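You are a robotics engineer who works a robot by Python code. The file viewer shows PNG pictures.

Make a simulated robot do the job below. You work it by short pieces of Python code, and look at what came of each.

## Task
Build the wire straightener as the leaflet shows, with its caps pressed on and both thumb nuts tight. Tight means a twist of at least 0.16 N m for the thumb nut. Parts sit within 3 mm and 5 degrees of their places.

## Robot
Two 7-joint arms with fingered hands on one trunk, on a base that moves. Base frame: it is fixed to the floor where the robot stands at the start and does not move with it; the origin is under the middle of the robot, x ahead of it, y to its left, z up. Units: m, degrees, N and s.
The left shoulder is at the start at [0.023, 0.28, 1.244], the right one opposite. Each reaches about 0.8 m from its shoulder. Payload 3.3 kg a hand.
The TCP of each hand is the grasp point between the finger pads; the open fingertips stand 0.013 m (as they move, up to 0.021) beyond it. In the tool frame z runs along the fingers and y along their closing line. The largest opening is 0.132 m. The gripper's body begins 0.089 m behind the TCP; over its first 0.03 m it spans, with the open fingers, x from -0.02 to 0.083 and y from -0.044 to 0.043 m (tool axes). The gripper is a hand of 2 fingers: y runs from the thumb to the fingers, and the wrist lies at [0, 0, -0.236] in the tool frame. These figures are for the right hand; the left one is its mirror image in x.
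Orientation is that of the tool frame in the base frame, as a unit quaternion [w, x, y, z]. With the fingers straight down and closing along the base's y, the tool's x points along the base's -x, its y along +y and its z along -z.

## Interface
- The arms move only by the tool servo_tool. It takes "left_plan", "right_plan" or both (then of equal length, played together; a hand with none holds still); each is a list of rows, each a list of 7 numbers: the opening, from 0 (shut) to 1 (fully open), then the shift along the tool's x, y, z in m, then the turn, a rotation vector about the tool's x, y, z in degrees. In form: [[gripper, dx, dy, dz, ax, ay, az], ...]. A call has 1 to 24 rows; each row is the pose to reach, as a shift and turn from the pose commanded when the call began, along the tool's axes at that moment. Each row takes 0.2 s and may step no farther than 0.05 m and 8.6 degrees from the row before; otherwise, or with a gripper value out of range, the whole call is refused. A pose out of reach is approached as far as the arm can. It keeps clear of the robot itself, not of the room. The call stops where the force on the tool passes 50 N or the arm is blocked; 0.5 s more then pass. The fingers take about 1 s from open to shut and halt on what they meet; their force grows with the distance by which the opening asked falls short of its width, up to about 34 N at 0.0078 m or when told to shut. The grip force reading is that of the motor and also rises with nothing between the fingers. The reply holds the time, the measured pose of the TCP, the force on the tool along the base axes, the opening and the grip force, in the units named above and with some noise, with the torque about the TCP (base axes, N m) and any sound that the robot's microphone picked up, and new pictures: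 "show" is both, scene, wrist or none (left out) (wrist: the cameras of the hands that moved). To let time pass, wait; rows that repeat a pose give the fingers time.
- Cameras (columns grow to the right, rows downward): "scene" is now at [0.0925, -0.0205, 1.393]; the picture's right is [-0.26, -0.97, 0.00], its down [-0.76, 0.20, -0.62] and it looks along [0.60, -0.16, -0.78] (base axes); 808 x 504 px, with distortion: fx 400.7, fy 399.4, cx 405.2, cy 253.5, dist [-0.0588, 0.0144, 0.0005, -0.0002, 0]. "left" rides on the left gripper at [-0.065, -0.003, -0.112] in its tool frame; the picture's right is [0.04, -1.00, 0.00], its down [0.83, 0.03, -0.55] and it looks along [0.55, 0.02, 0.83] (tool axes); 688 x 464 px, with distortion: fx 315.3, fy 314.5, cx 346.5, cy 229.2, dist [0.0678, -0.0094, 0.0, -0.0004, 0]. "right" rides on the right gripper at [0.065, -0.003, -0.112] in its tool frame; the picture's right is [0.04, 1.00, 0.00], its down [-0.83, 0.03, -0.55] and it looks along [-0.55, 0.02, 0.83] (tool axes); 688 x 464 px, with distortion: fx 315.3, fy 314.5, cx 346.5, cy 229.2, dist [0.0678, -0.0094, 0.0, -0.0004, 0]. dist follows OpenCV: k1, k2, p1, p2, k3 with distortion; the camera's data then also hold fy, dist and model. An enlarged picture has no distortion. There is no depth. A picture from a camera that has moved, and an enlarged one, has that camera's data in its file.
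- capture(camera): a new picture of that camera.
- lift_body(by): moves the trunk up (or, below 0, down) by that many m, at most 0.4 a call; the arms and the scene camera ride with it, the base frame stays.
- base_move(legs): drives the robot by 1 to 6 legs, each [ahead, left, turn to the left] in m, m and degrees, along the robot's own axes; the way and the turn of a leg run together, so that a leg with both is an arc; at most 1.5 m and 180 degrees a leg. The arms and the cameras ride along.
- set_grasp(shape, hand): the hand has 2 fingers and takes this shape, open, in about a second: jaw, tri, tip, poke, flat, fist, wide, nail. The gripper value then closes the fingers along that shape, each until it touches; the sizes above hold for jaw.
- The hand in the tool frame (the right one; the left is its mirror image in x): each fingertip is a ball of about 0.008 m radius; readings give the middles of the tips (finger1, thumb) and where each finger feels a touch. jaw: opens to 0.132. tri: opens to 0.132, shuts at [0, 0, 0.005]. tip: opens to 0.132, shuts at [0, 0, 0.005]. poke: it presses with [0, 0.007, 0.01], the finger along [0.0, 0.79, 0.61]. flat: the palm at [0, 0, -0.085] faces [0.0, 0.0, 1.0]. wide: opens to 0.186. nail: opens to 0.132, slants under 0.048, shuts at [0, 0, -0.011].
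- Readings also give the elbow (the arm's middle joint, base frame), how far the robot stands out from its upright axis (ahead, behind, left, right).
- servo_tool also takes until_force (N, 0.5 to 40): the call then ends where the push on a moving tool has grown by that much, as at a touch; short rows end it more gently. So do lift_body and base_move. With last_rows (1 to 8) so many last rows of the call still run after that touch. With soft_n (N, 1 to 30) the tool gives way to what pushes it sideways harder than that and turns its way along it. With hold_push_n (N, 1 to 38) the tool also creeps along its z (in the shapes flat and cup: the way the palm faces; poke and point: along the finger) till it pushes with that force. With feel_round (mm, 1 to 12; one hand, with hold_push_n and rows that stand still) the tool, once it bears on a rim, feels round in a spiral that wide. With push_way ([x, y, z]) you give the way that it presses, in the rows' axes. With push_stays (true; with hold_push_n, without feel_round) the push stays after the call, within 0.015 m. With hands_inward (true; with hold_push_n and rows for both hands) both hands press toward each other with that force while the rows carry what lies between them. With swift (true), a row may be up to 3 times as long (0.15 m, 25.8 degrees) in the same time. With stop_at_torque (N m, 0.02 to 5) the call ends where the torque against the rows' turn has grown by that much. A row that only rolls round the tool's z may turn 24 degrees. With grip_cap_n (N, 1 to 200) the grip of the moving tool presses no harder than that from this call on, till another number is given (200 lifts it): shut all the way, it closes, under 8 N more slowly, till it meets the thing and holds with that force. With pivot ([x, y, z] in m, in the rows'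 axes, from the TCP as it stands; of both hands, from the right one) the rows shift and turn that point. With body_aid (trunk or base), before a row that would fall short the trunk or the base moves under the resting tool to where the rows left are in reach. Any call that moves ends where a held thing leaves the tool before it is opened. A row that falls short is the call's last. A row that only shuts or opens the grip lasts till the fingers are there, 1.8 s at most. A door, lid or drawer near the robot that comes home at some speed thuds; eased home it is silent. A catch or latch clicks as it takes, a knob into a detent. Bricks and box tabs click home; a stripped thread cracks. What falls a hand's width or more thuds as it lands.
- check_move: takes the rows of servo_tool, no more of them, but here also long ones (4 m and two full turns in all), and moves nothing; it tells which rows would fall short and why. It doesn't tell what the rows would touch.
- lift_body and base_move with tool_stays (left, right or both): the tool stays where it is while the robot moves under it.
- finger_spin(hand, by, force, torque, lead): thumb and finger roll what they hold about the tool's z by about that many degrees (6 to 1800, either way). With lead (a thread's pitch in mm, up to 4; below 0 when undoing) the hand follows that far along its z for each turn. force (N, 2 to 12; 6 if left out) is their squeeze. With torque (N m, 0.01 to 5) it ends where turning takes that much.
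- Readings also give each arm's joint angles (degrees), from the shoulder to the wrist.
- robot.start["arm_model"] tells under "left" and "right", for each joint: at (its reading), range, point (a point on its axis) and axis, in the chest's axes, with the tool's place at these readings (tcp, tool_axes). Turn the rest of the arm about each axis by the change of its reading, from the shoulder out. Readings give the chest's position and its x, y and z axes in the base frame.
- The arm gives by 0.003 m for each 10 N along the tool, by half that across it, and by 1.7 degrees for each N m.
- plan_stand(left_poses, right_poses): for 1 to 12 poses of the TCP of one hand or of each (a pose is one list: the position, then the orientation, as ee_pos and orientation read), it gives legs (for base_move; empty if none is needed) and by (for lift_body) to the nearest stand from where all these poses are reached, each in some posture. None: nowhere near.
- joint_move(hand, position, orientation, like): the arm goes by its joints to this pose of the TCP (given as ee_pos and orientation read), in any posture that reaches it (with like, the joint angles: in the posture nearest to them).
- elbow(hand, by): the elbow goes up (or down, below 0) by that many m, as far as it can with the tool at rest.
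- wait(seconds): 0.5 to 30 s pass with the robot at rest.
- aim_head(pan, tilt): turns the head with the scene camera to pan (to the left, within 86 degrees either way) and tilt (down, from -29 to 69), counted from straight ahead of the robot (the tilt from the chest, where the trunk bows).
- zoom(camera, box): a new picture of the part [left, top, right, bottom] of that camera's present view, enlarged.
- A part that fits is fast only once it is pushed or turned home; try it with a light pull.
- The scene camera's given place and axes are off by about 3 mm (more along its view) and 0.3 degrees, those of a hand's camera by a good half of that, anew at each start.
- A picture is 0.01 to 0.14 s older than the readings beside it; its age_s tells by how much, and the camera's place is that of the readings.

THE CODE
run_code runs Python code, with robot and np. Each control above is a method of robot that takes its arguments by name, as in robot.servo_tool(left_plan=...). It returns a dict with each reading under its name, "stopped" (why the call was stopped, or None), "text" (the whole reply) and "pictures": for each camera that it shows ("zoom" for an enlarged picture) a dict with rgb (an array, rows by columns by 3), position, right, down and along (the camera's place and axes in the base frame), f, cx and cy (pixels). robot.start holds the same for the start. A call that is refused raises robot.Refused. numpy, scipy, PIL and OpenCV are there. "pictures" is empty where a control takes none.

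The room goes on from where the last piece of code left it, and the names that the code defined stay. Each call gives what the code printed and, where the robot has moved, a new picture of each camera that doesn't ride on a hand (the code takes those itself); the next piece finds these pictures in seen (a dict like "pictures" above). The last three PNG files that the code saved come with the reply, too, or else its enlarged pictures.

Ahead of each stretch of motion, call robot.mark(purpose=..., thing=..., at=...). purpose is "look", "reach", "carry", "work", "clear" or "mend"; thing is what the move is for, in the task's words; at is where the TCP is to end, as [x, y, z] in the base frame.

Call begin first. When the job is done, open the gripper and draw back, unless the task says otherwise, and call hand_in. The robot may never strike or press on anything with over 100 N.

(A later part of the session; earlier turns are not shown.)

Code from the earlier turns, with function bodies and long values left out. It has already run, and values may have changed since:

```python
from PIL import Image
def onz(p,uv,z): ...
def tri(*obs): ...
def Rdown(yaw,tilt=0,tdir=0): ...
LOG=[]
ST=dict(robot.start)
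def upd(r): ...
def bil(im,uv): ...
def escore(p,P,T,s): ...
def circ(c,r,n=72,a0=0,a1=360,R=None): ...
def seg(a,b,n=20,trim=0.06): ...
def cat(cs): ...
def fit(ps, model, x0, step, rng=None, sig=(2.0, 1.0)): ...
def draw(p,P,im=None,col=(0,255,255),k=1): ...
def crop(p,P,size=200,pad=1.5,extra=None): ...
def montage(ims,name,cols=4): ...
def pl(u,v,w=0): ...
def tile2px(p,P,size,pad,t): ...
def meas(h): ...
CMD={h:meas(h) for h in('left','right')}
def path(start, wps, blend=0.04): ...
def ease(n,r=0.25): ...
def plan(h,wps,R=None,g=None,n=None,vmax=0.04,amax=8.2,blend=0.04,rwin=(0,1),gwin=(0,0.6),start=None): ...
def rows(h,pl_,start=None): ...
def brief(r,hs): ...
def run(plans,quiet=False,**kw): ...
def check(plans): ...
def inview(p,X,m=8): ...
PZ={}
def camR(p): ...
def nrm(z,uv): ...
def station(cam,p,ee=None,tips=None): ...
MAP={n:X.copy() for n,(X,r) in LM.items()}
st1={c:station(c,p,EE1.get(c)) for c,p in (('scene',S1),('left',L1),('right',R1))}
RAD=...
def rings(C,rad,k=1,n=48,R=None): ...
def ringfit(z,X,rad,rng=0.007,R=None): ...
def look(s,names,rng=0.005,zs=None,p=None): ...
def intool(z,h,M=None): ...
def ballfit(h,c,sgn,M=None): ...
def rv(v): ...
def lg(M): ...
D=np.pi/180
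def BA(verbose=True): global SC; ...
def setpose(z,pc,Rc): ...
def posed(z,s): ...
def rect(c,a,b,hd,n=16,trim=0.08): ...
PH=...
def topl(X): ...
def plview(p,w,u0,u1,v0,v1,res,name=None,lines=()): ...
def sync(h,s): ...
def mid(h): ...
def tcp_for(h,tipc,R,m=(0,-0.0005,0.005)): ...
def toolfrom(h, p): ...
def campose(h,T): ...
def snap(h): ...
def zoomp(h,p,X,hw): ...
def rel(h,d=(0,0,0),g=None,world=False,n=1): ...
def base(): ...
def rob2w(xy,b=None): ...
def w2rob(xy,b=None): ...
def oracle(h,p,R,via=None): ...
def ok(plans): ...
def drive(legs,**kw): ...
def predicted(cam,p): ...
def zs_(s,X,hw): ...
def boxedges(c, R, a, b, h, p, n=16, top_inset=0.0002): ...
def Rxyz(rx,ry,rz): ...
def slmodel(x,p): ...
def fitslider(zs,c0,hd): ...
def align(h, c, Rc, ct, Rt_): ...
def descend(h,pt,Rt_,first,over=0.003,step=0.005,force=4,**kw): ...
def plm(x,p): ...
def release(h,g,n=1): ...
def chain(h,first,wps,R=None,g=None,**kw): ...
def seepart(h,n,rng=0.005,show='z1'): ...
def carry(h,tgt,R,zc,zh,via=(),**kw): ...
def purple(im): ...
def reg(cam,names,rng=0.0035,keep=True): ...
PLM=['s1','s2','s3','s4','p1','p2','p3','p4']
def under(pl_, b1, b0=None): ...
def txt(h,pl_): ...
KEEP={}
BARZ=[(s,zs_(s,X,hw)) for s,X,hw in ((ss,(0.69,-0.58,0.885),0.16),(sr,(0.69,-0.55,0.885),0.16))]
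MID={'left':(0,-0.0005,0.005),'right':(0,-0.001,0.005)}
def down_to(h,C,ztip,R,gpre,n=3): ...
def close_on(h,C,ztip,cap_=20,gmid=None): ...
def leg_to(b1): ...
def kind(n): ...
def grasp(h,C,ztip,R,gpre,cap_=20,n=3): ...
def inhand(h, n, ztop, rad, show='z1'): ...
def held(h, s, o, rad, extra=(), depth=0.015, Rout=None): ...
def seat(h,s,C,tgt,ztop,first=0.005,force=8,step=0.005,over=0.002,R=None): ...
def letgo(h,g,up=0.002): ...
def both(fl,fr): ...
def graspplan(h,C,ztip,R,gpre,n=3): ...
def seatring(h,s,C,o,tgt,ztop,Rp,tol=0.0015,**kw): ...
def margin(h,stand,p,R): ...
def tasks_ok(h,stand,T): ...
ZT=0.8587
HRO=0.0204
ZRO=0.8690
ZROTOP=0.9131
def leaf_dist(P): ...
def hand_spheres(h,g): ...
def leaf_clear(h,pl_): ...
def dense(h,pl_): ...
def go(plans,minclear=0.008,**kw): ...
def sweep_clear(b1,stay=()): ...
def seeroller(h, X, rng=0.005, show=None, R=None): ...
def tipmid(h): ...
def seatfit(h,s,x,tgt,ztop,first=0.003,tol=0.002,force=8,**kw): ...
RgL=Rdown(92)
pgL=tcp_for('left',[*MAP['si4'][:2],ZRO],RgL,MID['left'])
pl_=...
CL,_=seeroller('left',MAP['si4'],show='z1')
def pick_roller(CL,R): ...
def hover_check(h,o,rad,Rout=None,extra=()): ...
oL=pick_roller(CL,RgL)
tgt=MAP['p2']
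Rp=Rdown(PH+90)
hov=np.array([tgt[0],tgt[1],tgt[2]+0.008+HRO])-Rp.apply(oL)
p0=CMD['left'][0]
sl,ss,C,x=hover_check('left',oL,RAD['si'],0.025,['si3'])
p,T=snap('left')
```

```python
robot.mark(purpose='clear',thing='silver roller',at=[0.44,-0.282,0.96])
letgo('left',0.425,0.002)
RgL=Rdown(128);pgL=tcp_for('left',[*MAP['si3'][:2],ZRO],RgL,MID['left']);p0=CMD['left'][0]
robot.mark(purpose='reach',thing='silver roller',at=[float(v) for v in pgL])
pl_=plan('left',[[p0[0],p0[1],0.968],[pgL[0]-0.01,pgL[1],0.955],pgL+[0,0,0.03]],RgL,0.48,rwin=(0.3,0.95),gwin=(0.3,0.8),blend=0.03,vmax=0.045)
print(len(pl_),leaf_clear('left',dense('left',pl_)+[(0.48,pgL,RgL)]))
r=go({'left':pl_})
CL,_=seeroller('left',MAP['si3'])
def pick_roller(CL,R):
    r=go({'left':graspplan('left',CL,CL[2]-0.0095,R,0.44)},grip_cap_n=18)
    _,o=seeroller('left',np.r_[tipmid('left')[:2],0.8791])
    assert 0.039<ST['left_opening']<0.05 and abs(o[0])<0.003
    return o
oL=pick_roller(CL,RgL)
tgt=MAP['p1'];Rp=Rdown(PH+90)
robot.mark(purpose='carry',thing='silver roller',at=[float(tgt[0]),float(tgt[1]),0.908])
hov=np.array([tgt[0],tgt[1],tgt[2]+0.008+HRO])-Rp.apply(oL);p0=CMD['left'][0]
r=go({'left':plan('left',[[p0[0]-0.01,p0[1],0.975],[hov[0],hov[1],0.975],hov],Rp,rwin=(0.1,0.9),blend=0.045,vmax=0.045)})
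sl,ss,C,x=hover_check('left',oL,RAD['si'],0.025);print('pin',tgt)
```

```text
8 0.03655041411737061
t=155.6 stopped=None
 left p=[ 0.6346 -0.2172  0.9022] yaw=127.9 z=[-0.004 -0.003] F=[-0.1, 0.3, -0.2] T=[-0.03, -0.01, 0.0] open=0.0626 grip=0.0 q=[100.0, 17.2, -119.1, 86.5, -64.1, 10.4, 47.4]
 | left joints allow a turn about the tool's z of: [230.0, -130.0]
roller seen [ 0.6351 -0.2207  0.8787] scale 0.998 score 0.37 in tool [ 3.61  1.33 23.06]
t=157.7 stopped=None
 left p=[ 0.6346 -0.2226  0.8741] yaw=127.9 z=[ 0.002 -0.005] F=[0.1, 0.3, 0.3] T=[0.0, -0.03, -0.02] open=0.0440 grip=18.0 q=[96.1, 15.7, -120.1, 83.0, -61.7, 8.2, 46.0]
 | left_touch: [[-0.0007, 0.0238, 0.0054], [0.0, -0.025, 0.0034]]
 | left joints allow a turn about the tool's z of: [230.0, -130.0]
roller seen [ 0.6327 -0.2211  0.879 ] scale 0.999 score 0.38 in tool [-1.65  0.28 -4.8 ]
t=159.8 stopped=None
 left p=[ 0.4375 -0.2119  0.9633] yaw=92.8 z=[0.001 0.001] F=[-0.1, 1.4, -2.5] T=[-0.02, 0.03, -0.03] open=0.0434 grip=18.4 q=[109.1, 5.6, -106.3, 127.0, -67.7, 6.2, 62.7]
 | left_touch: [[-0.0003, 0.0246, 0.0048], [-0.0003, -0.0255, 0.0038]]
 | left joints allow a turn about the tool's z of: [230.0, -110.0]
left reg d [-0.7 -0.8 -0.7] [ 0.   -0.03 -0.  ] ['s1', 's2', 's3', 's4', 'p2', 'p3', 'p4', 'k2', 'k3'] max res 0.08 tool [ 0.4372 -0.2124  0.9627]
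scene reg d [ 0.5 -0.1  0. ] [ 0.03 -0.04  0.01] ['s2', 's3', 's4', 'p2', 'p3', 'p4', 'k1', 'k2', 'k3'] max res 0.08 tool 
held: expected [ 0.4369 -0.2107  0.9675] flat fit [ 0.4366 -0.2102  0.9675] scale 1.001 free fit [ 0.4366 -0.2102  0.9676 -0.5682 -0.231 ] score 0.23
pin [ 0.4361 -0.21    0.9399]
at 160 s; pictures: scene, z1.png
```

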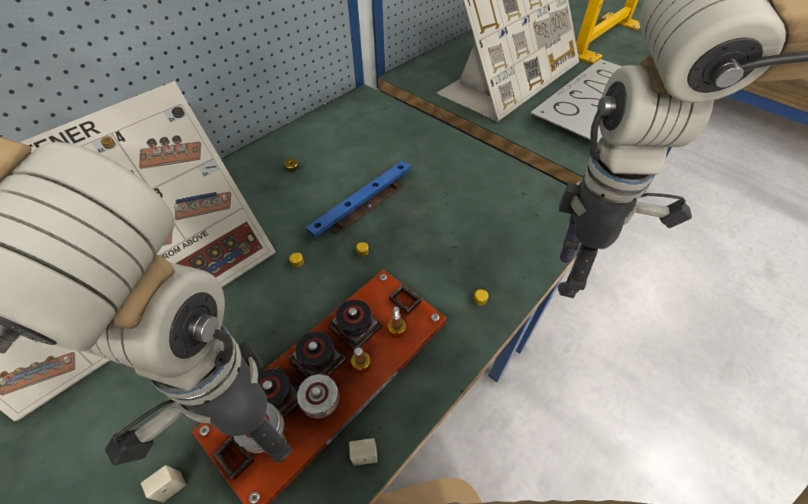

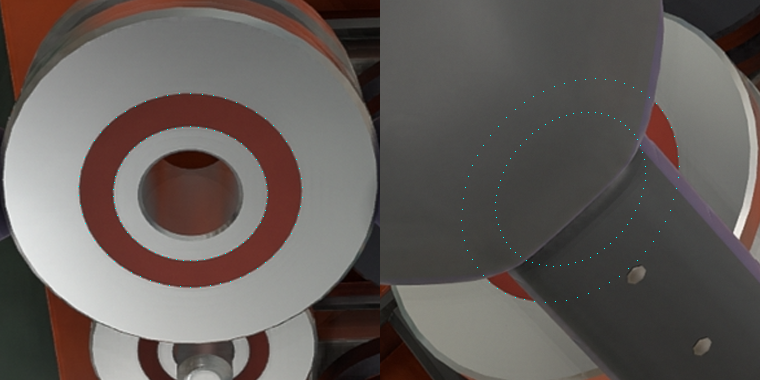

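```python
sync('left',sl);o_=sl['tool'][1].T@(x[:3]-sl['tool'][0])
pt,Rt_=align('left',x[:3],np.eye(3),[tgt[0],tgt[1],ZROTOP],Rxyz(0,0,6))
r=descend('left',pt,Rt_,0.005,over=0.002,force=8);p,R=meas('left');print('top',(topl(p+R.apply(o_))*1000).round(1))
MAP['si1']=np.array([0.494,0.264,0.8791])
V=Rdown(PH+90)
def P3(n,z): return np.array([MAP[n][0],MAP[n][1],z])
for b1 in ([0.16,-0.40,-5],[0.15,-0.40,-5],[0.16,-0.39,-8],[0.165,-0.41,-3]):
    b1=np.array(b1);Rs=Rdown(120)
    a=[(0.48,np.array([0.47,-0.2,0.975]),V),(0.48,np.array([0.47,0.05,0.935]),Rs),(0.48,P3('si1',0.905),Rs),(0.48,P3('si1',0.874),Rs),(0.48,P3('si1',0.91),Rs),(0.48,np.array([0.48,0.0,0.945]),Rs),(0.48,np.array([0.47,-0.15,0.977]),V),(0.48,P3('p4',0.977),V),(0.48,P3('p4',0.905),V),(0.48,P3('p4',0.975),V),
       (0.48,np.array([0.43,-0.15,0.97]),V),(0.48,P3('si2',0.905),Rs),(0.48,P3('si2',0.874),Rs),(0.48,P3('si2',0.91),Rs),(0.48,np.array([0.42,-0.12,0.975]),V),(0.48,P3('p3',0.975),V),(0.48,P3('p3',0.905),V)]
    print(b1,txt('left',under(a,b1))[:200])
```

```text
t=162.7 stopped=None
 left p=[ 0.4379 -0.2114  0.9083] yaw=98.9 z=[-0.002  0.004] F=[0.7, -0.2, 2.1] T=[0.02, -0.01, -0.02] open=0.0433 grip=17.8 q=[101.3, 3.3, -113.0, 122.9, -65.6, -2.7, 65.5]
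 | left_touch: [[-0.001, 0.0238, 0.0045], [0.0005, -0.0259, 0.0039]]
 | left joints allow a turn about the tool's z of: [240.0, -110.0]
  z left to go: 0.0 mm
top [  1.  108.8  35.6]
[ 0.16 -0.4  -5.  ] left hand would fall short: row 12, 15, 16, 17 (row 12: joint 3, 4 at its end (1 is at the shoulder); short by 0.224 m and 28.0 degrees; another posture of the arm reaches the last pose; with body_aid
[ 0.15 -0.4  -5.  ] left hand would fall short: row 15, 16, 17 (row 15: joint 5 at its end (1 is at the shoulder); short by 0.155 m and 21.0 degrees; another posture of the arm reaches the last pose; with body_aid the ro
[ 0.16 -0.39 -8.  ] left hand would fall short: row 3, 6, 11, 12, 13, 14, 15, 16 (row 3: joint 3, 5 at its end (1 is at the shoulder); short by 0.192 m and 0.0 degrees; another posture of the arm reaches the last pose; w
[ 0.165 -0.41  -3.   ] left hand would fall short: row 12, 15, 16, 17 (row 12: joint 3, 4 at its end (1 is at the shoulder); short by 0.202 m and 25.0 degrees; another posture of the arm reaches the last pose; with body_aid
at 163 s; pictures: scene
```

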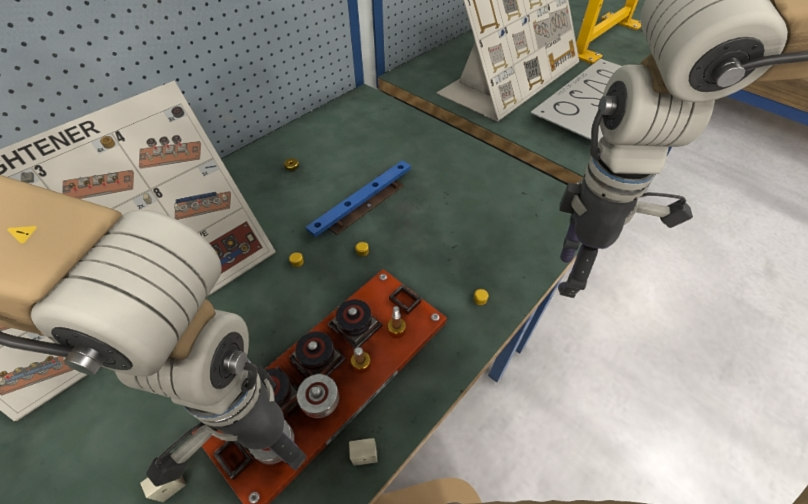

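```python
for b1 in ([0.15,-0.40,-5],[0.145,-0.405,-4],[0.155,-0.395,-5],[0.145,-0.395,-5],[0.155,-0.405,-5]):
    b1=np.array(b1);Rs=Rdown(120)
    a=[(0.48,np.array([0.47,-0.2,0.975]),V),(0.48,np.array([0.48,0.05,0.935]),Rs),(0.48,P3('si1',0.905),Rs),(0.48,P3('si1',0.874),Rs),(0.48,P3('si1',0.91),Rs),(0.48,np.array([0.48,0.0,0.945]),Rs),(0.48,np.array([0.47,-0.15,0.977]),V),(0.48,P3('p4',0.977),V),(0.48,P3('p4',0.905),V),(0.48,P3('p4',0.975),V),
       (0.48,np.array([0.47,-0.18,0.965]),V),(0.48,np.array([0.44,-0.02,0.925]),Rs),(0.48,P3('si2',0.905),Rs),(0.48,P3('si2',0.874),Rs),(0.48,P3('si2',0.90),Rs),(0.48,np.array([0.44,-0.01,0.925]),Rs),(0.48,np.array([0.48,-0.15,0.97]),V),(0.48,P3('p3',0.975),V),(0.48,P3('p3',0.905),V)]
    print(b1,txt('left',under(a,b1))[:200])
```

```text
[ 0.15 -0.4  -5.  ] every row is in reach
[ 0.145 -0.405 -4.   ] every row is in reach
[ 0.155 -0.395 -5.   ] every row is in reach
[ 0.145 -0.395 -5.   ] every row is in reach
[ 0.155 -0.405 -5.   ] every row is in reach
at 163 s; pictures: scene
```

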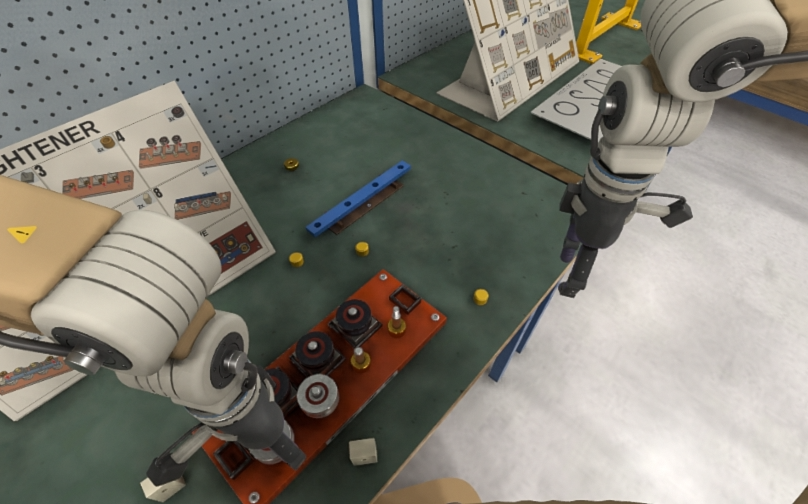

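```python
robot.mark(purpose='clear',thing='silver roller',at=[0.436,-0.21,0.975])
letgo('left',0.425,0.002);p0=CMD['left'][0]
r=go({'left':plan('left',[[p0[0],p0[1],0.982],[0.53,-0.14,0.982]],Rdown(85),0.48,rwin=(0.4,1),gwin=(0.5,1),blend=0.03,vmax=0.045)})
b1=np.array([0.15,-0.40,-5]);sc_=sweep_clear(b1);print(sc_);assert min(v[0] for v in sc_.values())>0.03
RgL=Rdown(120);pgL=tcp_for('left',[*MAP['si1'][:2],ZRO],RgL,MID['left'])
robot.mark(purpose='reach',thing='silver roller',at=[float(v) for v in pgL])
drive([leg_to(b1)])
CMD['left']=snap('left')[1]
r=go({'left':plan('left',[[0.48,0.05,0.94],pgL+[-0.003,-0.04,0.036],pgL+[0,0,0.03]],RgL,0.48,blend=0.06,vmax=0.048)})
CL,_=seeroller('left',MAP['si1'],0.01,show='z1')
```

```text
t=165.5 stopped=None
 left p=[ 0.5307 -0.1402  0.983 ] yaw=85.2 z=[-0.006  0.003] F=[0.5, 0.7, 0.3] T=[-0.01, -0.01, 0.04] open=0.0627 grip=0.1 q=[114.2, 29.5, -111.7, 130.2, -69.6, 9.5, 33.6]
 | left joints allow a turn about the tool's z of: [200.0, -140.0]
{'left': (0.159, array([ 0.464, -0.22 ,  0.983])), 'right': (0.424, array([ 0.461, -0.733,  0.991]))}
base [ 0.1453 -0.4006 -5.    ] None []
t=171.4 stopped=None
 left p=[0.4945 0.2655 0.9019] yaw=119.7 z=[ 0.002 -0.001] F=[-0.1, 0.1, -0.4] T=[-0.01, 0.0, 0.01] open=0.0629 grip=0.1 q=[100.6, 70.8, -129.7, 46.6, -69.0, 22.8, -76.4]
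 | left joints allow a turn about the tool's z of: [100.0, -260.0]
roller seen [0.4912 0.2631 0.878 ] scale 0.992 score 0.31 in tool [ 0.24  3.84 24.39]
at 171 s; pictures: scene, z1.png
```

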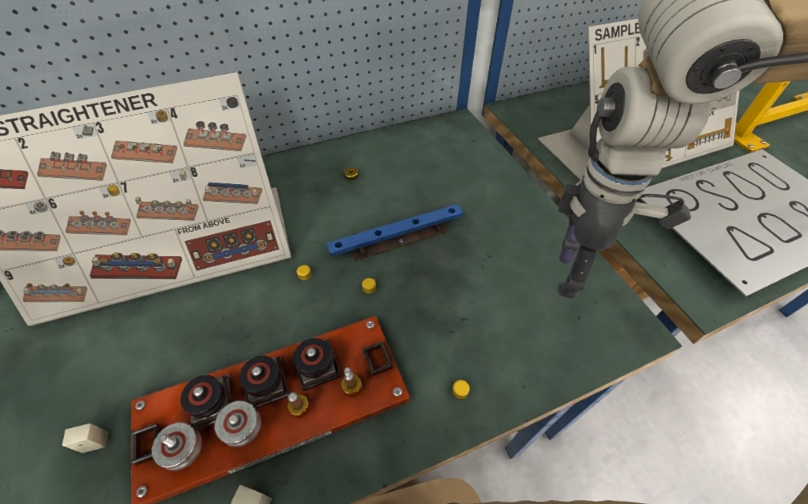

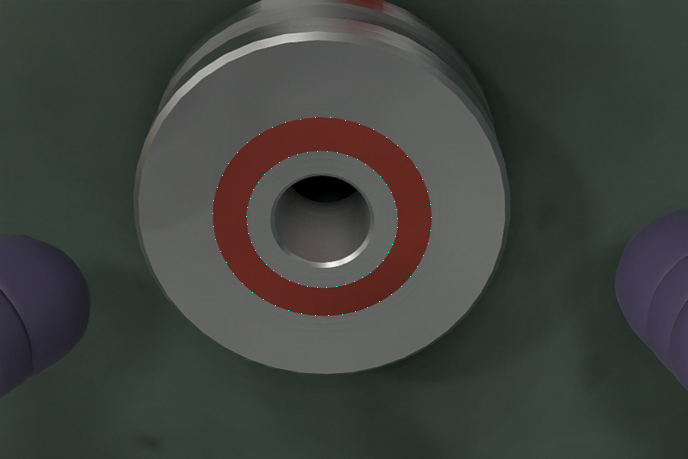

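```python
oL=pick_roller(CL,RgL)
tgt=MAP['p4'];Rp=Rdown(PH+84)
robot.mark(purpose='carry',thing='silver roller',at=[float(tgt[0]),float(tgt[1]),0.908])
hov=np.array([tgt[0],tgt[1],tgt[2]+0.008+HRO])-Rp.apply(oL);p0=CMD['left'][0]
r=go({'left':plan('left',[p0+[0,-0.005,0.04],[0.48,0.0,0.95],[0.475,-0.15,0.977],[hov[0],hov[1],0.977],hov],Rp,rwin=(0.1,0.9),blend=0.04,vmax=0.048)})
sl,ss,C,x=hover_check('left',oL,RAD['si'],0.025);print('pin',tgt)
```

```text
t=173.6 stopped=None
 left p=[0.4897 0.2623 0.8749] yaw=120.3 z=[-0.004 -0.002] F=[0.8, 0.8, 0.1] T=[-0.03, -0.03, 0.0] open=0.0436 grip=18.1 q=[94.0, 71.0, -128.0, 47.9, -63.4, 23.5, -72.7]
 | left_touch: [[-0.0002, 0.0229, 0.0053], [0.0003, -0.0257, 0.0043]]
 | left joints allow a turn about the tool's z of: [100.0, -280.0]
roller seen [0.4912 0.2627 0.8796] scale 1.004 score 0.33 in tool [ 0.44 -1.28 -4.77]
t=178.5 stopped=None
 left p=[ 0.4443 -0.4258  0.959 ] yaw=86.8 z=[0.004 0.004] F=[0.6, -0.4, -2.6] T=[-0.02, 0.04, -0.02] open=0.0429 grip=18.0 q=[108.0, -11.9, -107.3, 97.2, -67.3, 13.9, 21.1]
 | left_touch: [[-0.0004, 0.0221, 0.0043], [-0.0005, -0.0257, 0.0034]]
 | left joints allow a turn about the tool's z of: [80.0, -150.0]
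left reg d [0.1 0.1 0.2] [-0.01 -0.03  0.04] ['s3', 'k3'] max res 0.02 tool [ 0.4445 -0.4258  0.9597]
scene reg d [ 0.2 -0.2  0.3] [-0.   -0.02  0.02] ['s2', 's3', 's4', 'p1', 'p2', 'p3', 'k1', 'k2', 'k3'] max res 0.05 tool 
held: expected [ 0.4457 -0.4263  0.9645] flat fit [ 0.4459 -0.4263  0.9645] scale 0.994 free fit [ 0.4459 -0.4265  0.9642  0.5834 -0.4748] score 0.25
pin [ 0.4465 -0.4259  0.9399]
at 178 s; pictures: scene, z1.png
```

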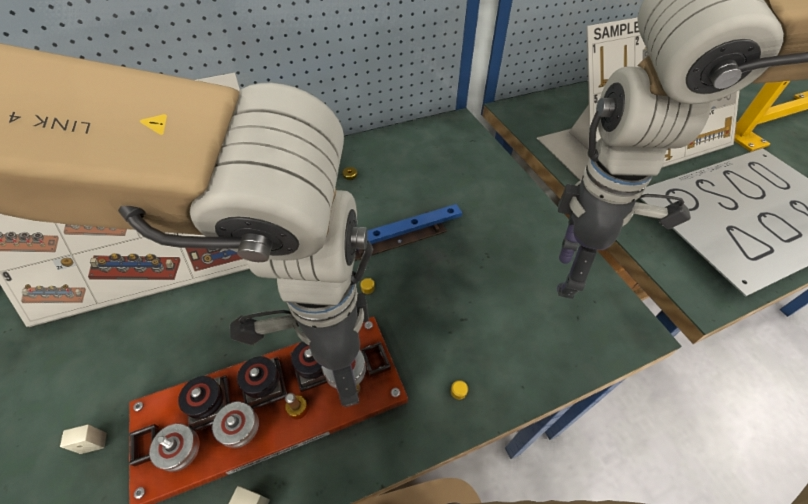

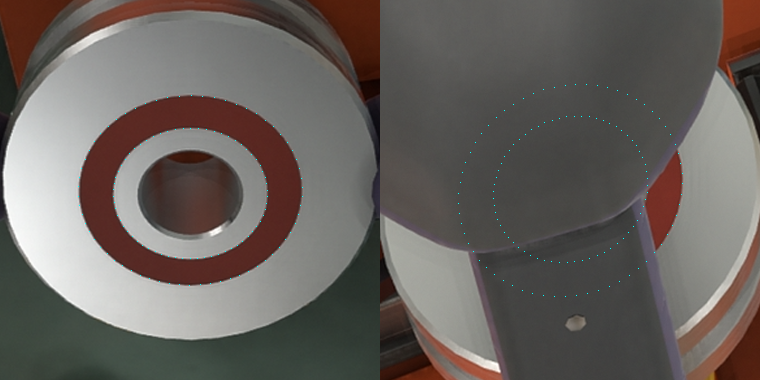

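```python
r=seatfit('left',sl,x,tgt,ZROTOP,first=0.003)
robot.mark(purpose='clear',thing='silver roller',at=[0.446,-0.426,0.975])
letgo('left',0.425,0.0005 if r['stopped'] else 0.002)
RgL=Rdown(115);pgL=tcp_for('left',[*MAP['si2'][:2],ZRO],RgL,MID['left']);p0=CMD['left'][0]
robot.mark(purpose='reach',thing='silver roller',at=[float(v) for v in pgL])
r=go({'left':plan('left',[[p0[0],p0[1],0.985],[0.47,-0.17,0.975],[0.435,-0.015,0.928],pgL+[0.004,-0.005,0.036],pgL+[0,0,0.032]],RgL,0.48,rwin=(0.3,0.95),gwin=(0.3,0.8),blend=0.03,vmax=0.048)})
CL,_=seeroller('left',MAP['si2'],0.006,show='z1')
```

```text
t=181.4 stopped=None
 left p=[ 0.4444 -0.4246  0.9083] yaw=86.9 z=[ 0.001 -0.004] F=[0.3, -0.5, 3.3] T=[0.01, 0.04, -0.01] open=0.0429 grip=18.2 q=[100.9, -13.0, -112.7, 94.5, -64.0, 7.7, 19.0]
 | left_touch: [[-0.0001, 0.0215, 0.0049], [0.0003, -0.0261, 0.0047]]
 | left joints allow a turn about the tool's z of: [60.0, -160.0]
  z left to go: -0.3 mm
  top [  -0.7 -107.4   35.3]
t=186.6 stopped=None
 left p=[0.3748 0.0606 0.9082] yaw=114.7 z=[-0.008  0.003] F=[-0.5, 0.9, 0.7] T=[0.0, -0.01, -0.02] open=0.0625 grip=0.0 q=[113.8, 97.8, -124.3, 130.5, -83.6, -9.7, -27.4]
 | left joints allow a turn about the tool's z of: [140.0, -190.0]
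roller seen [0.3762 0.0586 0.8795] scale 1.003 score 0.30 in tool [ 1.95 -0.8  28.8 ]
at 187 s; pictures: scene, z1.png
```

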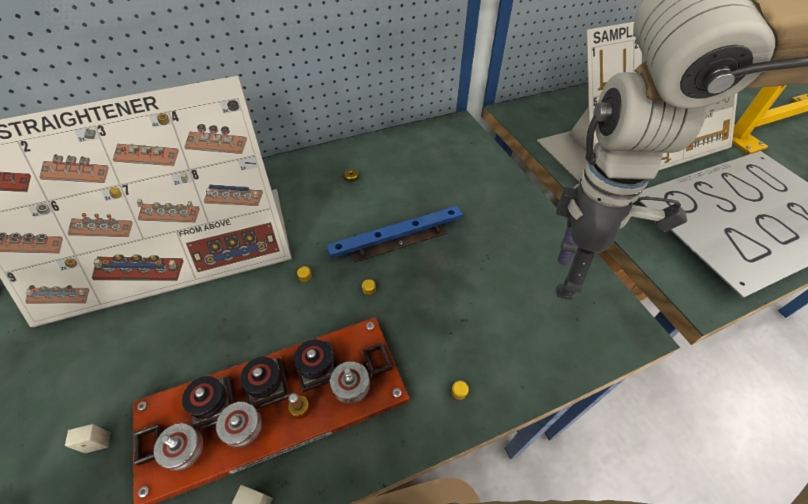

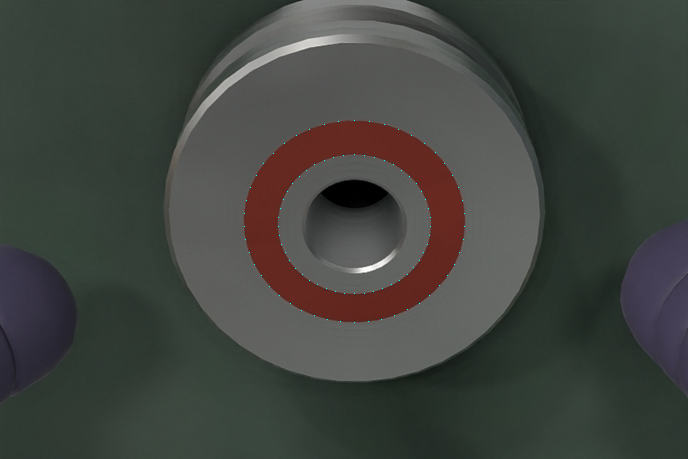

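```python
oL=pick_roller(CL,RgL)
tgt=MAP['p3'];Rp=Rdown(PH+90)
robot.mark(purpose='carry',thing='silver roller',at=[float(tgt[0]),float(tgt[1]),0.908])
hov=np.array([tgt[0],tgt[1],tgt[2]+0.009+HRO])-Rp.apply(oL);p0=CMD['left'][0]
r=go({'left':plan('left',[p0+[0.003,-0.003,0.028],[0.44,-0.01,0.928],[0.48,-0.15,0.977],[hov[0],hov[1],0.977],hov],Rp,rwin=(0.1,0.9),blend=0.03,vmax=0.045)})
sl,ss,C,x=hover_check('left',oL,RAD['si'],0.025);print('pin',tgt)
```

```text
t=188.7 stopped=None
 left p=[0.3752 0.0589 0.8744] yaw=115.3 z=[ 0.002 -0.001] F=[0.7, 0.6, 0.4] T=[-0.01, -0.01, 0.04] open=0.0445 grip=18.4 q=[108.8, 95.6, -130.3, 126.5, -72.7, -14.4, -30.6]
 | left_touch: [[0.0004, 0.0249, 0.0054], [-0.0015, -0.0256, 0.0042]]
 | left joints allow a turn about the tool's z of: [140.0, -200.0]
roller seen [0.3751 0.058  0.8791] scale 1.000 score 0.33 in tool [ 0.5   0.58 -4.54]
t=192.6 stopped=None
 left p=[ 0.4453 -0.3546  0.9471] yaw=92.8 z=[0.004 0.002] F=[1.4, -0.4, -2.8] T=[-0.01, -0.01, 0.0] open=0.0443 grip=18.4 q=[104.2, 1.0, -108.0, 112.0, -68.8, 5.7, 27.5]
 | left_touch: [[0.0001, 0.0248, 0.0057], [-0.0013, -0.0243, 0.0036]]
 | left joints allow a turn about the tool's z of: [210.0, -140.0]
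left reg d [-0.4  0.1 -0.3] [ 0.01 -0.02 -0.  ] ['s3', 's4', 'p4', 'k2'] max res 0.05 tool [ 0.4447 -0.3552  0.9472]
scene reg d [ 0.2 -0.1  0.3] [-0.   -0.01  0.02] ['s2', 's3', 's4', 'p1', 'p2', 'p4', 'k1', 'k3'] max res 0.08 tool 
held: expected [ 0.4441 -0.3558  0.9518] flat fit [ 0.4441 -0.3558  0.9518] scale 0.998 free fit [ 0.4441 -0.3555  0.9522  0.7209 -0.3452] score 0.27
pin [ 0.4431 -0.354   0.923 ]
at 193 s; pictures: scene, z1.png
```

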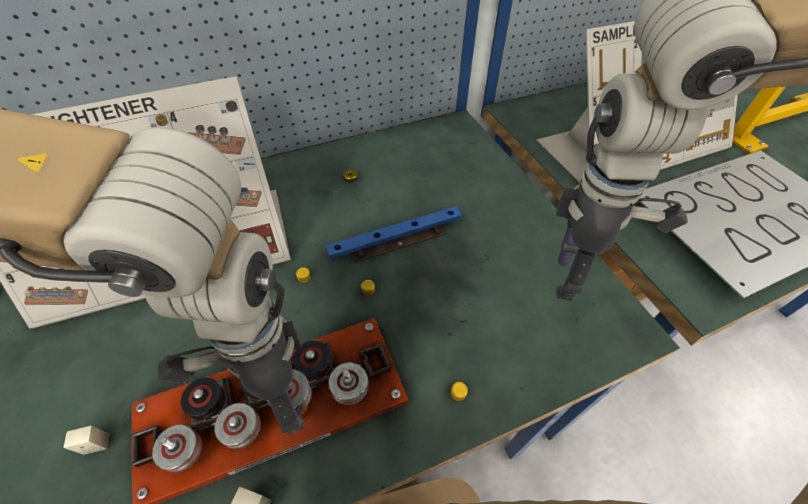

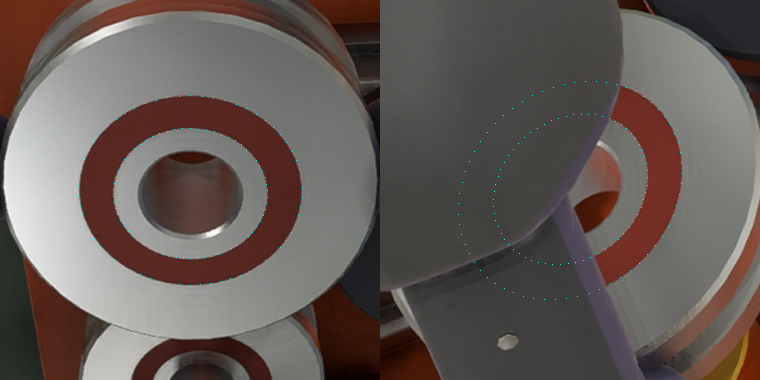

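```python
r=seatfit('left',sl,x,tgt,ZROTOP,first=0.005)
ss=reg('scene',PLM+['k1','k2','k3'])
def cyl(x,p,cham=0.0018):
    # x: cx,cy,ztop,R,zbottom ; silhouette sides, top flat, chamfer's lower rim and the near bottom rim
    c=np.array([x[0],x[1],x[2]]);d=np.array(p['position'])-c;az=np.degrees(np.arctan2(d[1],d[0]));n=np.array([-np.sin(az*D),np.cos(az*D),0])
    cs=[circ(c,x[3]-cham,40),circ(c-[0,0,cham],x[3],40),circ([x[0],x[1],x[4]],x[3],20,az-80,az+80)]
    for s in(1,-1): cs.append(seg(c+s*n*x[3]-[0,0,cham],np.r_[c[:2],x[4]]+s*n*x[3],8))
    return cat(cs)
ims=[]
for n in('cap1','cap2','cap3'):
    zz=[zs_(ss,MAP[n],0.035),posed(PZ['scene',n],st1['scene']),posed(PZ['right',n],st1['right'])]
    x0=np.r_[MAP[n][:2],0.8757,0.011,ZT]
    xx,sc=fit(zz,lambda x,p:cyl(np.r_[x,0.8757,0.011,ZT],p),x0[:2],[5e-4,5e-4],rng=0.007,sig=(3.,))
    xx,sc=fit(zz,cyl,np.r_[xx,x0[2:]],[2e-4,2e-4,5e-4,2e-4,5e-4],sig=(2.,1.));print(n,xx,sc);MAP[n]=xx[:3].copy()
    ims+=[crop(p,cyl(xx,p)[0],130,1.3) for p in zz]
montage(ims,'z1',9)
```

```text
t=194.9 stopped=None
 left p=[ 0.4445 -0.3538  0.9069] yaw=92.8 z=[-0.003 -0.009] F=[0.3, -0.2, 1.8] T=[-0.01, 0.01, 0.02] open=0.0443 grip=17.6 q=[98.5, 0.7, -111.9, 109.5, -66.5, 0.1, 24.9]
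 | left_touch: [[0.0011, 0.0244, 0.0051], [-0.0012, -0.0249, 0.0046]]
 | left joints allow a turn about the tool's z of: [200.0, -150.0]
  z left to go: -1.2 mm
  top [  0.9 -36.1  34.4]
scene reg d [ 0.2 -0.1  0.3] [-0.01 -0.02  0.02] ['s2', 's3', 's4', 'p1', 'p2', 'p4', 'k3'] max res 0.07 tool 
cap1 [ 0.6679 -0.4008  0.8742  0.011   0.8593] 0.26282778162466686
cap2 [ 0.6064 -0.4962  0.8742  0.011   0.8594] 0.25623131877140853
cap3 [ 0.3992 -0.5659  0.8739  0.011   0.859 ] 0.2505341795893031
at 195 s; pictures: scene, z1.png
```

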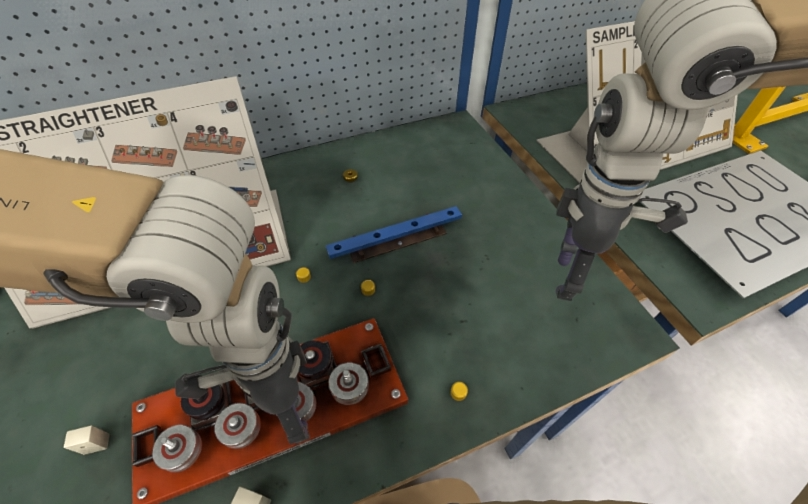

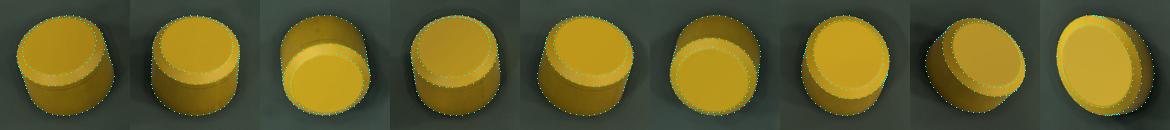

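```python
def boxmodel(a,b,hgt):
    def m(x,p):
        R=Rxyz(0,0,x[2]);return boxedges([x[0],x[1],x[3]],R,x[4],x[5],x[3]-ZT if hgt is None else hgt,p,top_inset=0.0)
    return m
gm=boxmodel(0,0,None);GH={};ims=[]
for n,c0,hd in(('g1',(0.4925,-0.0868),84),('g2',(0.353,-0.2825),50)):
    zz=[posed(PZ[c,n],st1[c]) for c in('scene','left','right') if (c,n) in PZ]+[z for (c,m,i),(s,z) in KEEP.items() if m==n and c=='scene']
    best=None
    for zt in(0.900,0.904,0.908):
      for dh in(-6,0,6):
        xx,sc=fit(zz,lambda x,p:gm(np.r_[x,0.03,0.02],p),[*c0,hd+dh,zt],[1e-3,1e-3,2,1e-3],sig=(6.,3.))
        if best is None or sc>best[1]: best=(xx,sc)
    xx,sc=fit(zz,gm,np.r_[best[0],.03,.02],[3e-4,3e-4,1,3e-4,3e-4,3e-4],sig=(2.,1.));print(n,xx,sc,len(zz));GH[n]=xx
    ims+=[crop(p,gm(xx,p)[0],200,1.3) for p in zz]
montage(ims,'z1',4)
# bar
b0_,b1_=BARZ[0][1],BARZ[1][1]
H=[tri((b0_,a),(b1_,b)) for a,b in(((120,211),(347,364)),((293,228),(330,244)),((469,245),(308,82)))];print(H)
zb_=np.mean([h[0][2] for h in H]);print(onz(b0_,(649,264),zb_))
```

```text
g1 [ 0.4918 -0.087  86.2787  0.8987  0.0295  0.0195] 0.2901384078079646 4
g2 [ 0.3546 -0.2811 52.8115  0.8986  0.0299  0.0198] 0.2818956457838094 3
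[(array([ 0.6931, -0.4684,  0.8831]), [0.04, 0.04]), (array([ 0.6966, -0.5402,  0.8832]), [0.03, 0.03]), (array([ 0.7001, -0.6123,  0.8832]), [0.31, 0.31])]
[ 0.7033 -0.6842  0.8832]
at 195 s; pictures: z1.png
```

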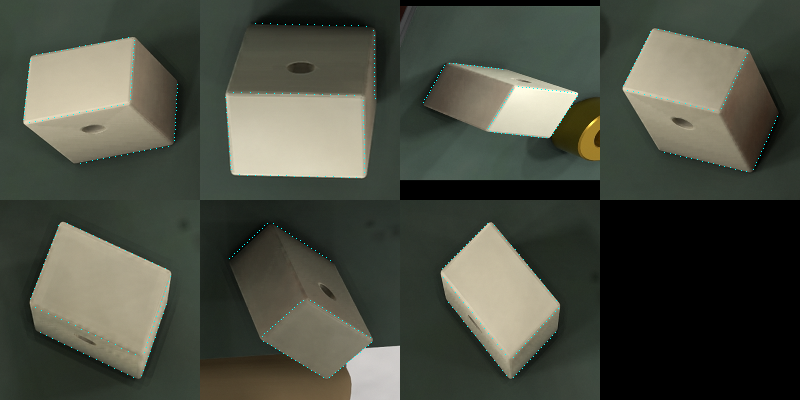

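```python
BARC=np.array([0.6983,-0.5763,0.8832])
RAD['ca']=[(0.0092,0),(0.011,-0.0018)]
robot.mark(purpose='clear',thing='silver roller',at=[0.443,-0.354,0.975])
letgo('left',0.425,0.002)
ZCA=0.8680
RgR=Rdown(45);pgR=tcp_for('right',[*MAP['cap3'][:2],ZCA],RgR,MID['right']);p0=CMD['left'][0];CMD['right']=snap('right')[1]
robot.mark(purpose='reach',thing='cap',at=[float(v) for v in pgR])
park=np.r_[rob2w((0.35,0.2)),0.99]
r=go(both(lambda n:plan('left',[[p0[0],p0[1],0.99],park],Rdown(80),0.32,n=n,rwin=(0.4,1),gwin=(0.5,1),blend=0.03,vmax=0.045),
          lambda n:plan('right',[pgR+[0.01,-0.03,0.06],pgR+[0,0,0.026]],RgR,0.26,n=n,blend=0.04,vmax=0.045)))
def seecap(h,X,rng=0.005,show=None,zb=None):
    p,T=snap(h);X=np.array(X,float);z=zoomp(h,p,X-[0,0,.005],0.03);CMD[h]=T
    m=lambda x,p:cyl([x[0],x[1],X[2],0.011*(x[2] if len(x)>2 else 1),X[2]-0.015],p)
    x,sc=fit(z,m,X[:2],[3e-4,3e-4],rng=rng,sig=(3.,));x,sc=fit(z,m,np.r_[x,1],[1e-4,1e-4,.01],sig=(2.,1.))
    C=np.array([x[0],x[1],X[2]]);o=T[1].inv().apply(C-T[0]);print('cap seen',C,'scale %.3f score %.2f'%(x[2],sc),'in tool',(o*1000).round(2))
    if show: Image.fromarray(draw(z,m(x,z)[0])).save(show+'.png')
    return C,o
CR,_=seecap('right',[*MAP['cap3'][:2],0.8741],show='z1')
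ss=reg('scene',PLM)
for n in('p1','p2','p3','p4','k1','k2','k3'):
    z=zs_(ss,MAP[n],0.04)
    if n[0]=='k': C,kk,sc=ringfit(z,MAP[n],RAD['pin'],0.003);MAP[n]=C
    Cr,kr,sr_=ringfit(z,[*MAP[n][:2],ZROTOP],RAD['bl'],0.003);print(n,(topl(MAP[n])*1000).round(1),'roller',(topl(Cr)*1000).round(1),round(kr,3))
```

```text
t=197.9 stopped=None
 left p=[ 0.5112 -0.232   0.9904] yaw=80.3 z=[-0.003  0.   ] F=[1.1, 0.3, 0.1] T=[0.01, -0.01, -0.01] open=0.0432 grip=0.0 q=[113.1, 25.4, -112.9, 115.8, -69.8, 12.6, -6.2]
 right p=[ 0.3986 -0.5647  0.899 ] yaw=45.3 z=[0.002 0.001] F=[-0.6, -0.4, -0.9] T=[0.01, 0.01, -0.01] open=0.0348 grip=0.0 q=[98.0, 12.1, -114.7, 125.2, -66.9, -7.3, 60.0]
 | left joints allow a turn about the tool's z of: [170.0, -180.0]
 | right joints allow a turn about the tool's z of: [110.0, -230.0]
cap seen [ 0.399  -0.566   0.8741] scale 0.999 score 0.23 in tool [ 1.47 -1.66 25.18]
scene reg d [ 0.1 -0.2  0.2] [-0.   -0.03  0.02] ['s2', 's3', 's4', 'p1', 'p2', 'p3', 'p4'] max res 0.06 tool 
p1 [ -0.  108.1  62.4] roller [ -0.1 108.7  35.6] 0.998
p2 [ 0.  36.  45.6] roller [-0.3 36.1 35.6] 0.998
p3 [ -0.  -36.   45.5] roller [  0.3 -36.2  35.6] 0.998
p4 [  -0.  -108.1   62.4] roller [  -0.1 -107.7   35.6] 0.999
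k1 [50.5 72.4 45.8] roller [50.3 72.8 35.6] 1.0
k2 [50.1 -0.5 45.8] roller [50.  -0.9 35.6] 1.0
k3 [ 49.5 -72.   45.8] roller [ 49.3 -72.1  35.6] 1.001
at 198 s; pictures: scene, z1.png
```

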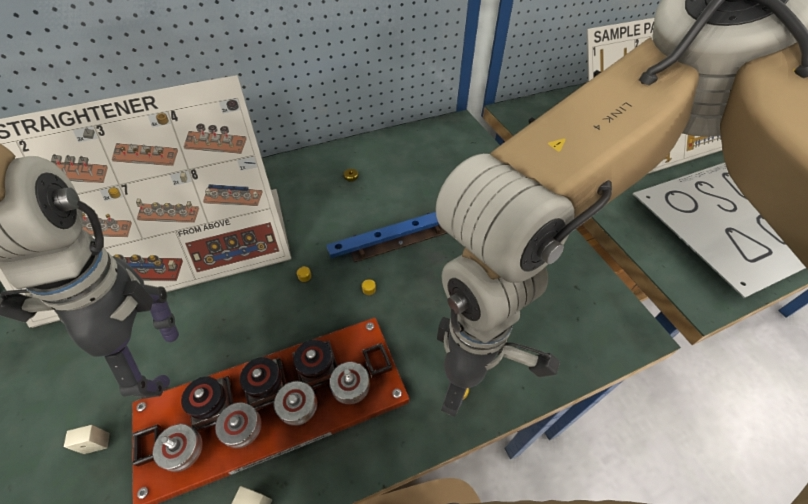

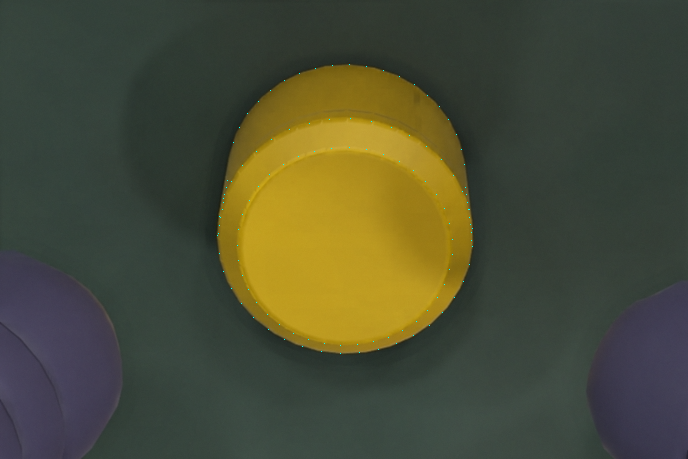

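```python
ZCA=0.8675
def pick_cap(CR,R):
    r=go({'right':graspplan('right',CR,ZCA,R,0.23)},grip_cap_n=22)
    _,o=seecap('right',np.r_[tipmid('right')[:2],0.8741],0.003)
    assert 0.013<ST['right_opening']<0.023
    return o
oR=pick_cap(CR,RgR)
tgt=MAP['k3'];bD=np.array([0.137,-0.25,3.0])
robot.mark(purpose='carry',thing='cap',at=[float(tgt[0]),float(tgt[1]),0.928])
p0=CMD['right'][0];P=np.r_[rob2w(w2rob(tgt,bD)),0.975]
r=go({'right':plan('right',[p0+[0.01,0,0.06],P],RgR,blend=0.05,vmax=0.045)})
sc_=sweep_clear(bD);print(sc_);assert min(v[0] for v in sc_.values())>0.03
drive([leg_to(bD)])
CMD['right']=snap('right')[1];Rp=Rdown(50)
hov=np.array([tgt[0],tgt[1],tgt[2]+0.007+0.015])-Rp.apply(oR)
r=go({'right':plan('right',[hov+[0,0,0.012],hov],Rp,n=3,blend=0.01)})
def capcheck(o):
    s=reg('right',PLM+['k1','k2','k3']);ss=reg('scene',PLM+['k1','k2','k3'])
    c0=s['tool'][0]+s['tool'][1]@o;z=zs_(s,c0-[0,0,.005],0.03)
    def m(x,p):
        R=Rxyz(x[3],x[4],0);P,T_=cyl([0,0,0,0.011,-0.015],{'position':R.T@(p['position']-x[:3])});return x[:3]+P@R.T,T_@R.T
    x1,sc=fit(z,lambda x,p:m(np.r_[x,c0[2],0,0],p),c0[:2],[2e-4,2e-4],rng=0.002,sig=(3.,1.5))
    x,sc2=fit(z,m,np.r_[x1,c0[2],0,0],[2e-4,2e-4,2e-4,1,1],sig=(2.,1.))
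    print('expected',c0,'flat',x1,'free',x,round(sc2,2))
    z2=zs_(ss,c0,0.03);montage([crop(p,m(x,p)[0],380,1.8) for p in(z,z2)],'z1',2)
    return s,np.r_[x1,c0[2]],x
sr,C,x=capcheck(oR);print('pin',tgt)
```

```text
t=199.6 stopped=None
 right p=[ 0.3988 -0.565   0.874 ] yaw=44.8 z=[ 0.001 -0.002] F=[-0.2, -0.6, 4.1] T=[0.01, -0.01, -0.02] open=0.0195 grip=11.7 q=[94.0, 12.0, -117.0, 122.2, -65.7, -11.0, 57.3]
 | right_touch: [[0.0, 0.0151, 0.0114], [-0.0002, -0.0173, 0.0109]]
 | right joints allow a turn about the tool's z of: [110.0, -230.0]
cap seen [ 0.3999 -0.5643  0.8741] scale 0.998 score 0.24 in tool [-0.47 -0.44 -0.02]
t=201.2 stopped=None
 right p=[ 0.4793 -0.5868  0.9751] yaw=44.8 z=[-0.002 -0.001] F=[-0.2, 0.0, 0.0] T=[-0.01, 0.0, -0.03] open=0.0202 grip=21.9 q=[108.9, 18.4, -110.7, 112.0, -70.0, 10.5, 42.6]
 | right_touch: [[0.0, 0.01, 0.0028], [0.0004, -0.0109, 0.0025]]
 | right joints allow a turn about the tool's z of: [130.0, -220.0]
{'left': (0.188, array([ 0.476, -0.032,  0.99 ])), 'right': (0.219, array([ 0.494, -0.388,  0.975]))}
base [ 0.1378 -0.2465  3.2   ] None []
t=204.8 stopped=None
 right p=[ 0.4943 -0.3879  0.9463] yaw=50.1 z=[0.002 0.005] F=[-0.3, 0.2, 0.2] T=[-0.07, -0.01, 0.0] open=0.0202 grip=22.4 q=[104.7, 17.8, -112.3, 110.7, -68.4, 6.0, 44.6]
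 | right_touch: [[-0.0006, 0.0104, 0.0034], [0.0004, -0.0113, 0.0032]]
 | right joints allow a turn about the tool's z of: [130.0, -220.0]
right reg d [-0.2 -0.1  0.2] [-0.03  0.01  0.06] ['s3', 'p3', 'p4'] max res 0.04 tool [ 0.4942 -0.3872  0.9456]
scene reg d [-0.  -0.3  0.2] [0.01 0.   0.02] ['s1', 's2', 's3', 's4', 'p1', 'p2', 'p3', 'p4', 'k1', 'k2'] max res 0.06 tool 
expected [ 0.4948 -0.3871  0.9457] flat [ 0.496  -0.3858] free [ 0.4948 -0.3876  0.9501  0.1569 -1.0223] 0.22
pin [ 0.4943 -0.3875  0.9233]
at 205 s; pictures: scene, z1.png
```

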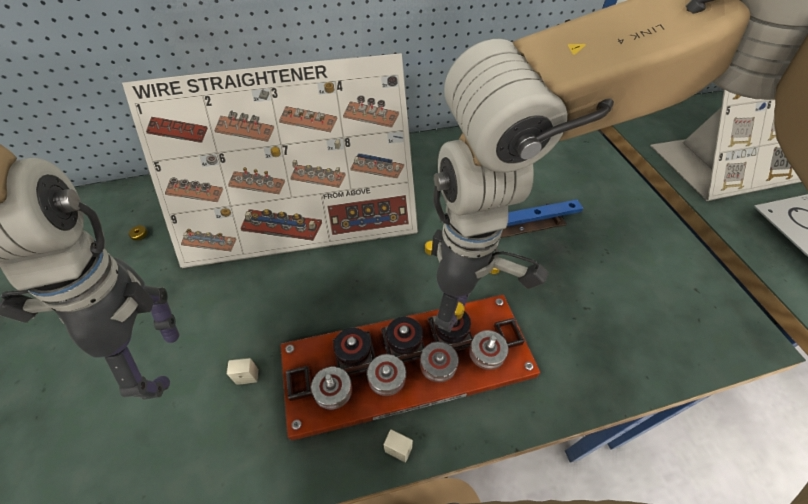

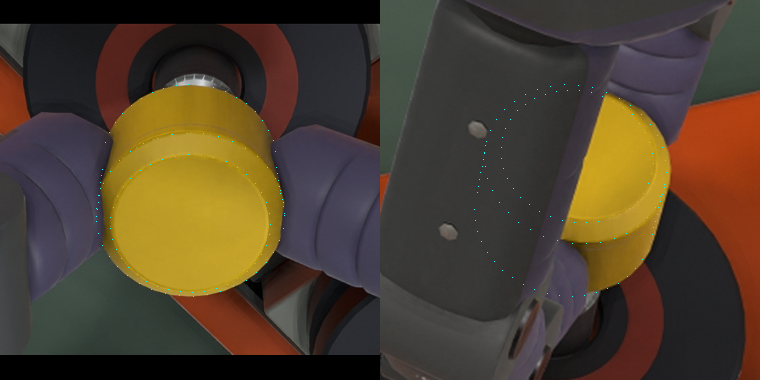

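```python
def capm(x,p):
    R=Rxyz(x[3],x[4],0);P,T_=cyl([0,0,0,0.011,-0.015],{'position':R.T@(p['position']-np.array(x[:3]))});return np.array(x[:3])+P@R.T,T_@R.T
ss=reg('scene',PLM+['k1','k2'],keep=False)
zz=[zs_(sr,x[:3]-[0,0,.005],0.035),zs_(ss,x[:3],0.03)]
for z0 in(0.9457,0.948,0.9501):
    d=(x[:3]-zz[0]['position']);c=zz[0]['position']+d*(z0-zz[0]['position'][2])/d[2]
    xx,sc=fit(zz,capm,np.r_[c,0,0],[2e-4,2e-4,3e-4,1,1],sig=(3.,1.5,1.));print(xx,sc)
montage([crop(p,capm(xx,p)[0],380,1.8) for p in zz],'z1',2)
print(ST['right_fingertips'],[ (l['clock'],l['right_fingertips']) for l in LOG[-5:]])
```

```text
scene reg d [-0.1 -0.3  0.1] [ 0.01 -0.    0.02] ['s1', 's2', 's3', 's4', 'p1', 'p2', 'p3', 'p4', 'k1', 'k2'] max res 0.12 tool 
[ 0.4946 -0.3879  0.9507  0.1305 -1.0533] 0.17998528881445106
[ 0.4946 -0.3879  0.9507  0.1338 -1.0489] 0.17998643066251424
[ 0.4946 -0.3879  0.9507  0.1367 -1.0511] 0.1799861205840458
[[0.0, 0.0139, 0.0032], [0.0003, -0.0163, 0.0032]] [(197.9, [[0.0001, 0.0259, 0.0048], [-0.0003, -0.0258, 0.005]]), (199.6, [[0.0004, 0.0181, 0.0048], [0.0002, -0.0178, 0.0057]]), (201.2, [[0.0, 0.0139, 0.0032], [0.0003, -0.0163, 0.0032]]), (203.2, [[0.0, 0.0139, 0.0032], [0.0003, -0.0163, 0.0032]]), (204.8, [[0.0, 0.0139, 0.0032], [0.0003, -0.0163, 0.0032]])]
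at 205 s; pictures: z1.png
```

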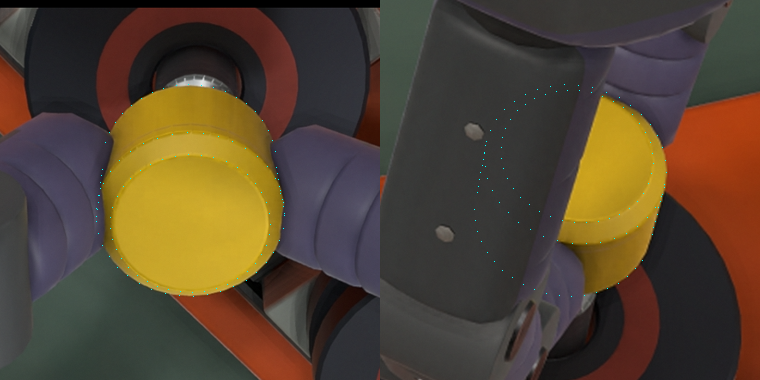

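```python
x=xx.copy();sync('right',sr);oR=sr['tool'][1].T@(x[:3]-sr['tool'][0])
pt,Rt_=align('right',x[:3],Rxyz(x[3]*.5,x[4]*.5,0),[tgt[0],tgt[1],0.9286],np.eye(3))
r=descend('right',pt,Rt_,0.005,over=0.001,step=0.003,force=7)
sr,C,x=capcheck(oR)
```

```text
t=207.3 stopped=stopped in row 9 (right hand): the force on the tool changed by as much as was asked; the commanded pose now lies on the row's line, as far along as the tool got
 right p=[ 0.4946 -0.386   0.9275] yaw=50.1 z=[-0.009 -0.004] F=[0.5, -0.4, 1.1] T=[-0.01, -0.02, 0.0] open=0.0203 grip=21.7 q=[101.9, 16.7, -113.5, 108.3, -67.7, 4.4, 43.3]
 | right_touch: [[0.0006, 0.0098, 0.0025], [0.0004, -0.0109, 0.0042]]
 | right joints allow a turn about the tool's z of: [130.0, -220.0]
 | stopped in row 9 (right hand): the force on the tool changed by as much as was asked; the commanded pose now lies on the row's line, as far along as the tool got
  z left to go: 4.0 mm
right reg d [-0.2 -0.  -0.9] [ 0.06 -0.01  0.04] ['s3', 'p2', 'p3', 'p4', 'k2'] max res 0.08 tool [ 0.4938 -0.3863  0.9264]
scene reg d [ 0.  -0.2  0.1] [ 0.   -0.    0.02] ['s1', 's2', 's3', 's4', 'p1', 'p2', 'p3', 'p4', 'k1', 'k2'] max res 0.06 tool 
expected [ 0.4943 -0.387   0.9315] flat [ 0.4941 -0.3869] free [ 0.4941 -0.3865  0.9311 -1.5249 -0.6131] 0.24
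at 207 s; pictures: scene, z1.png
```

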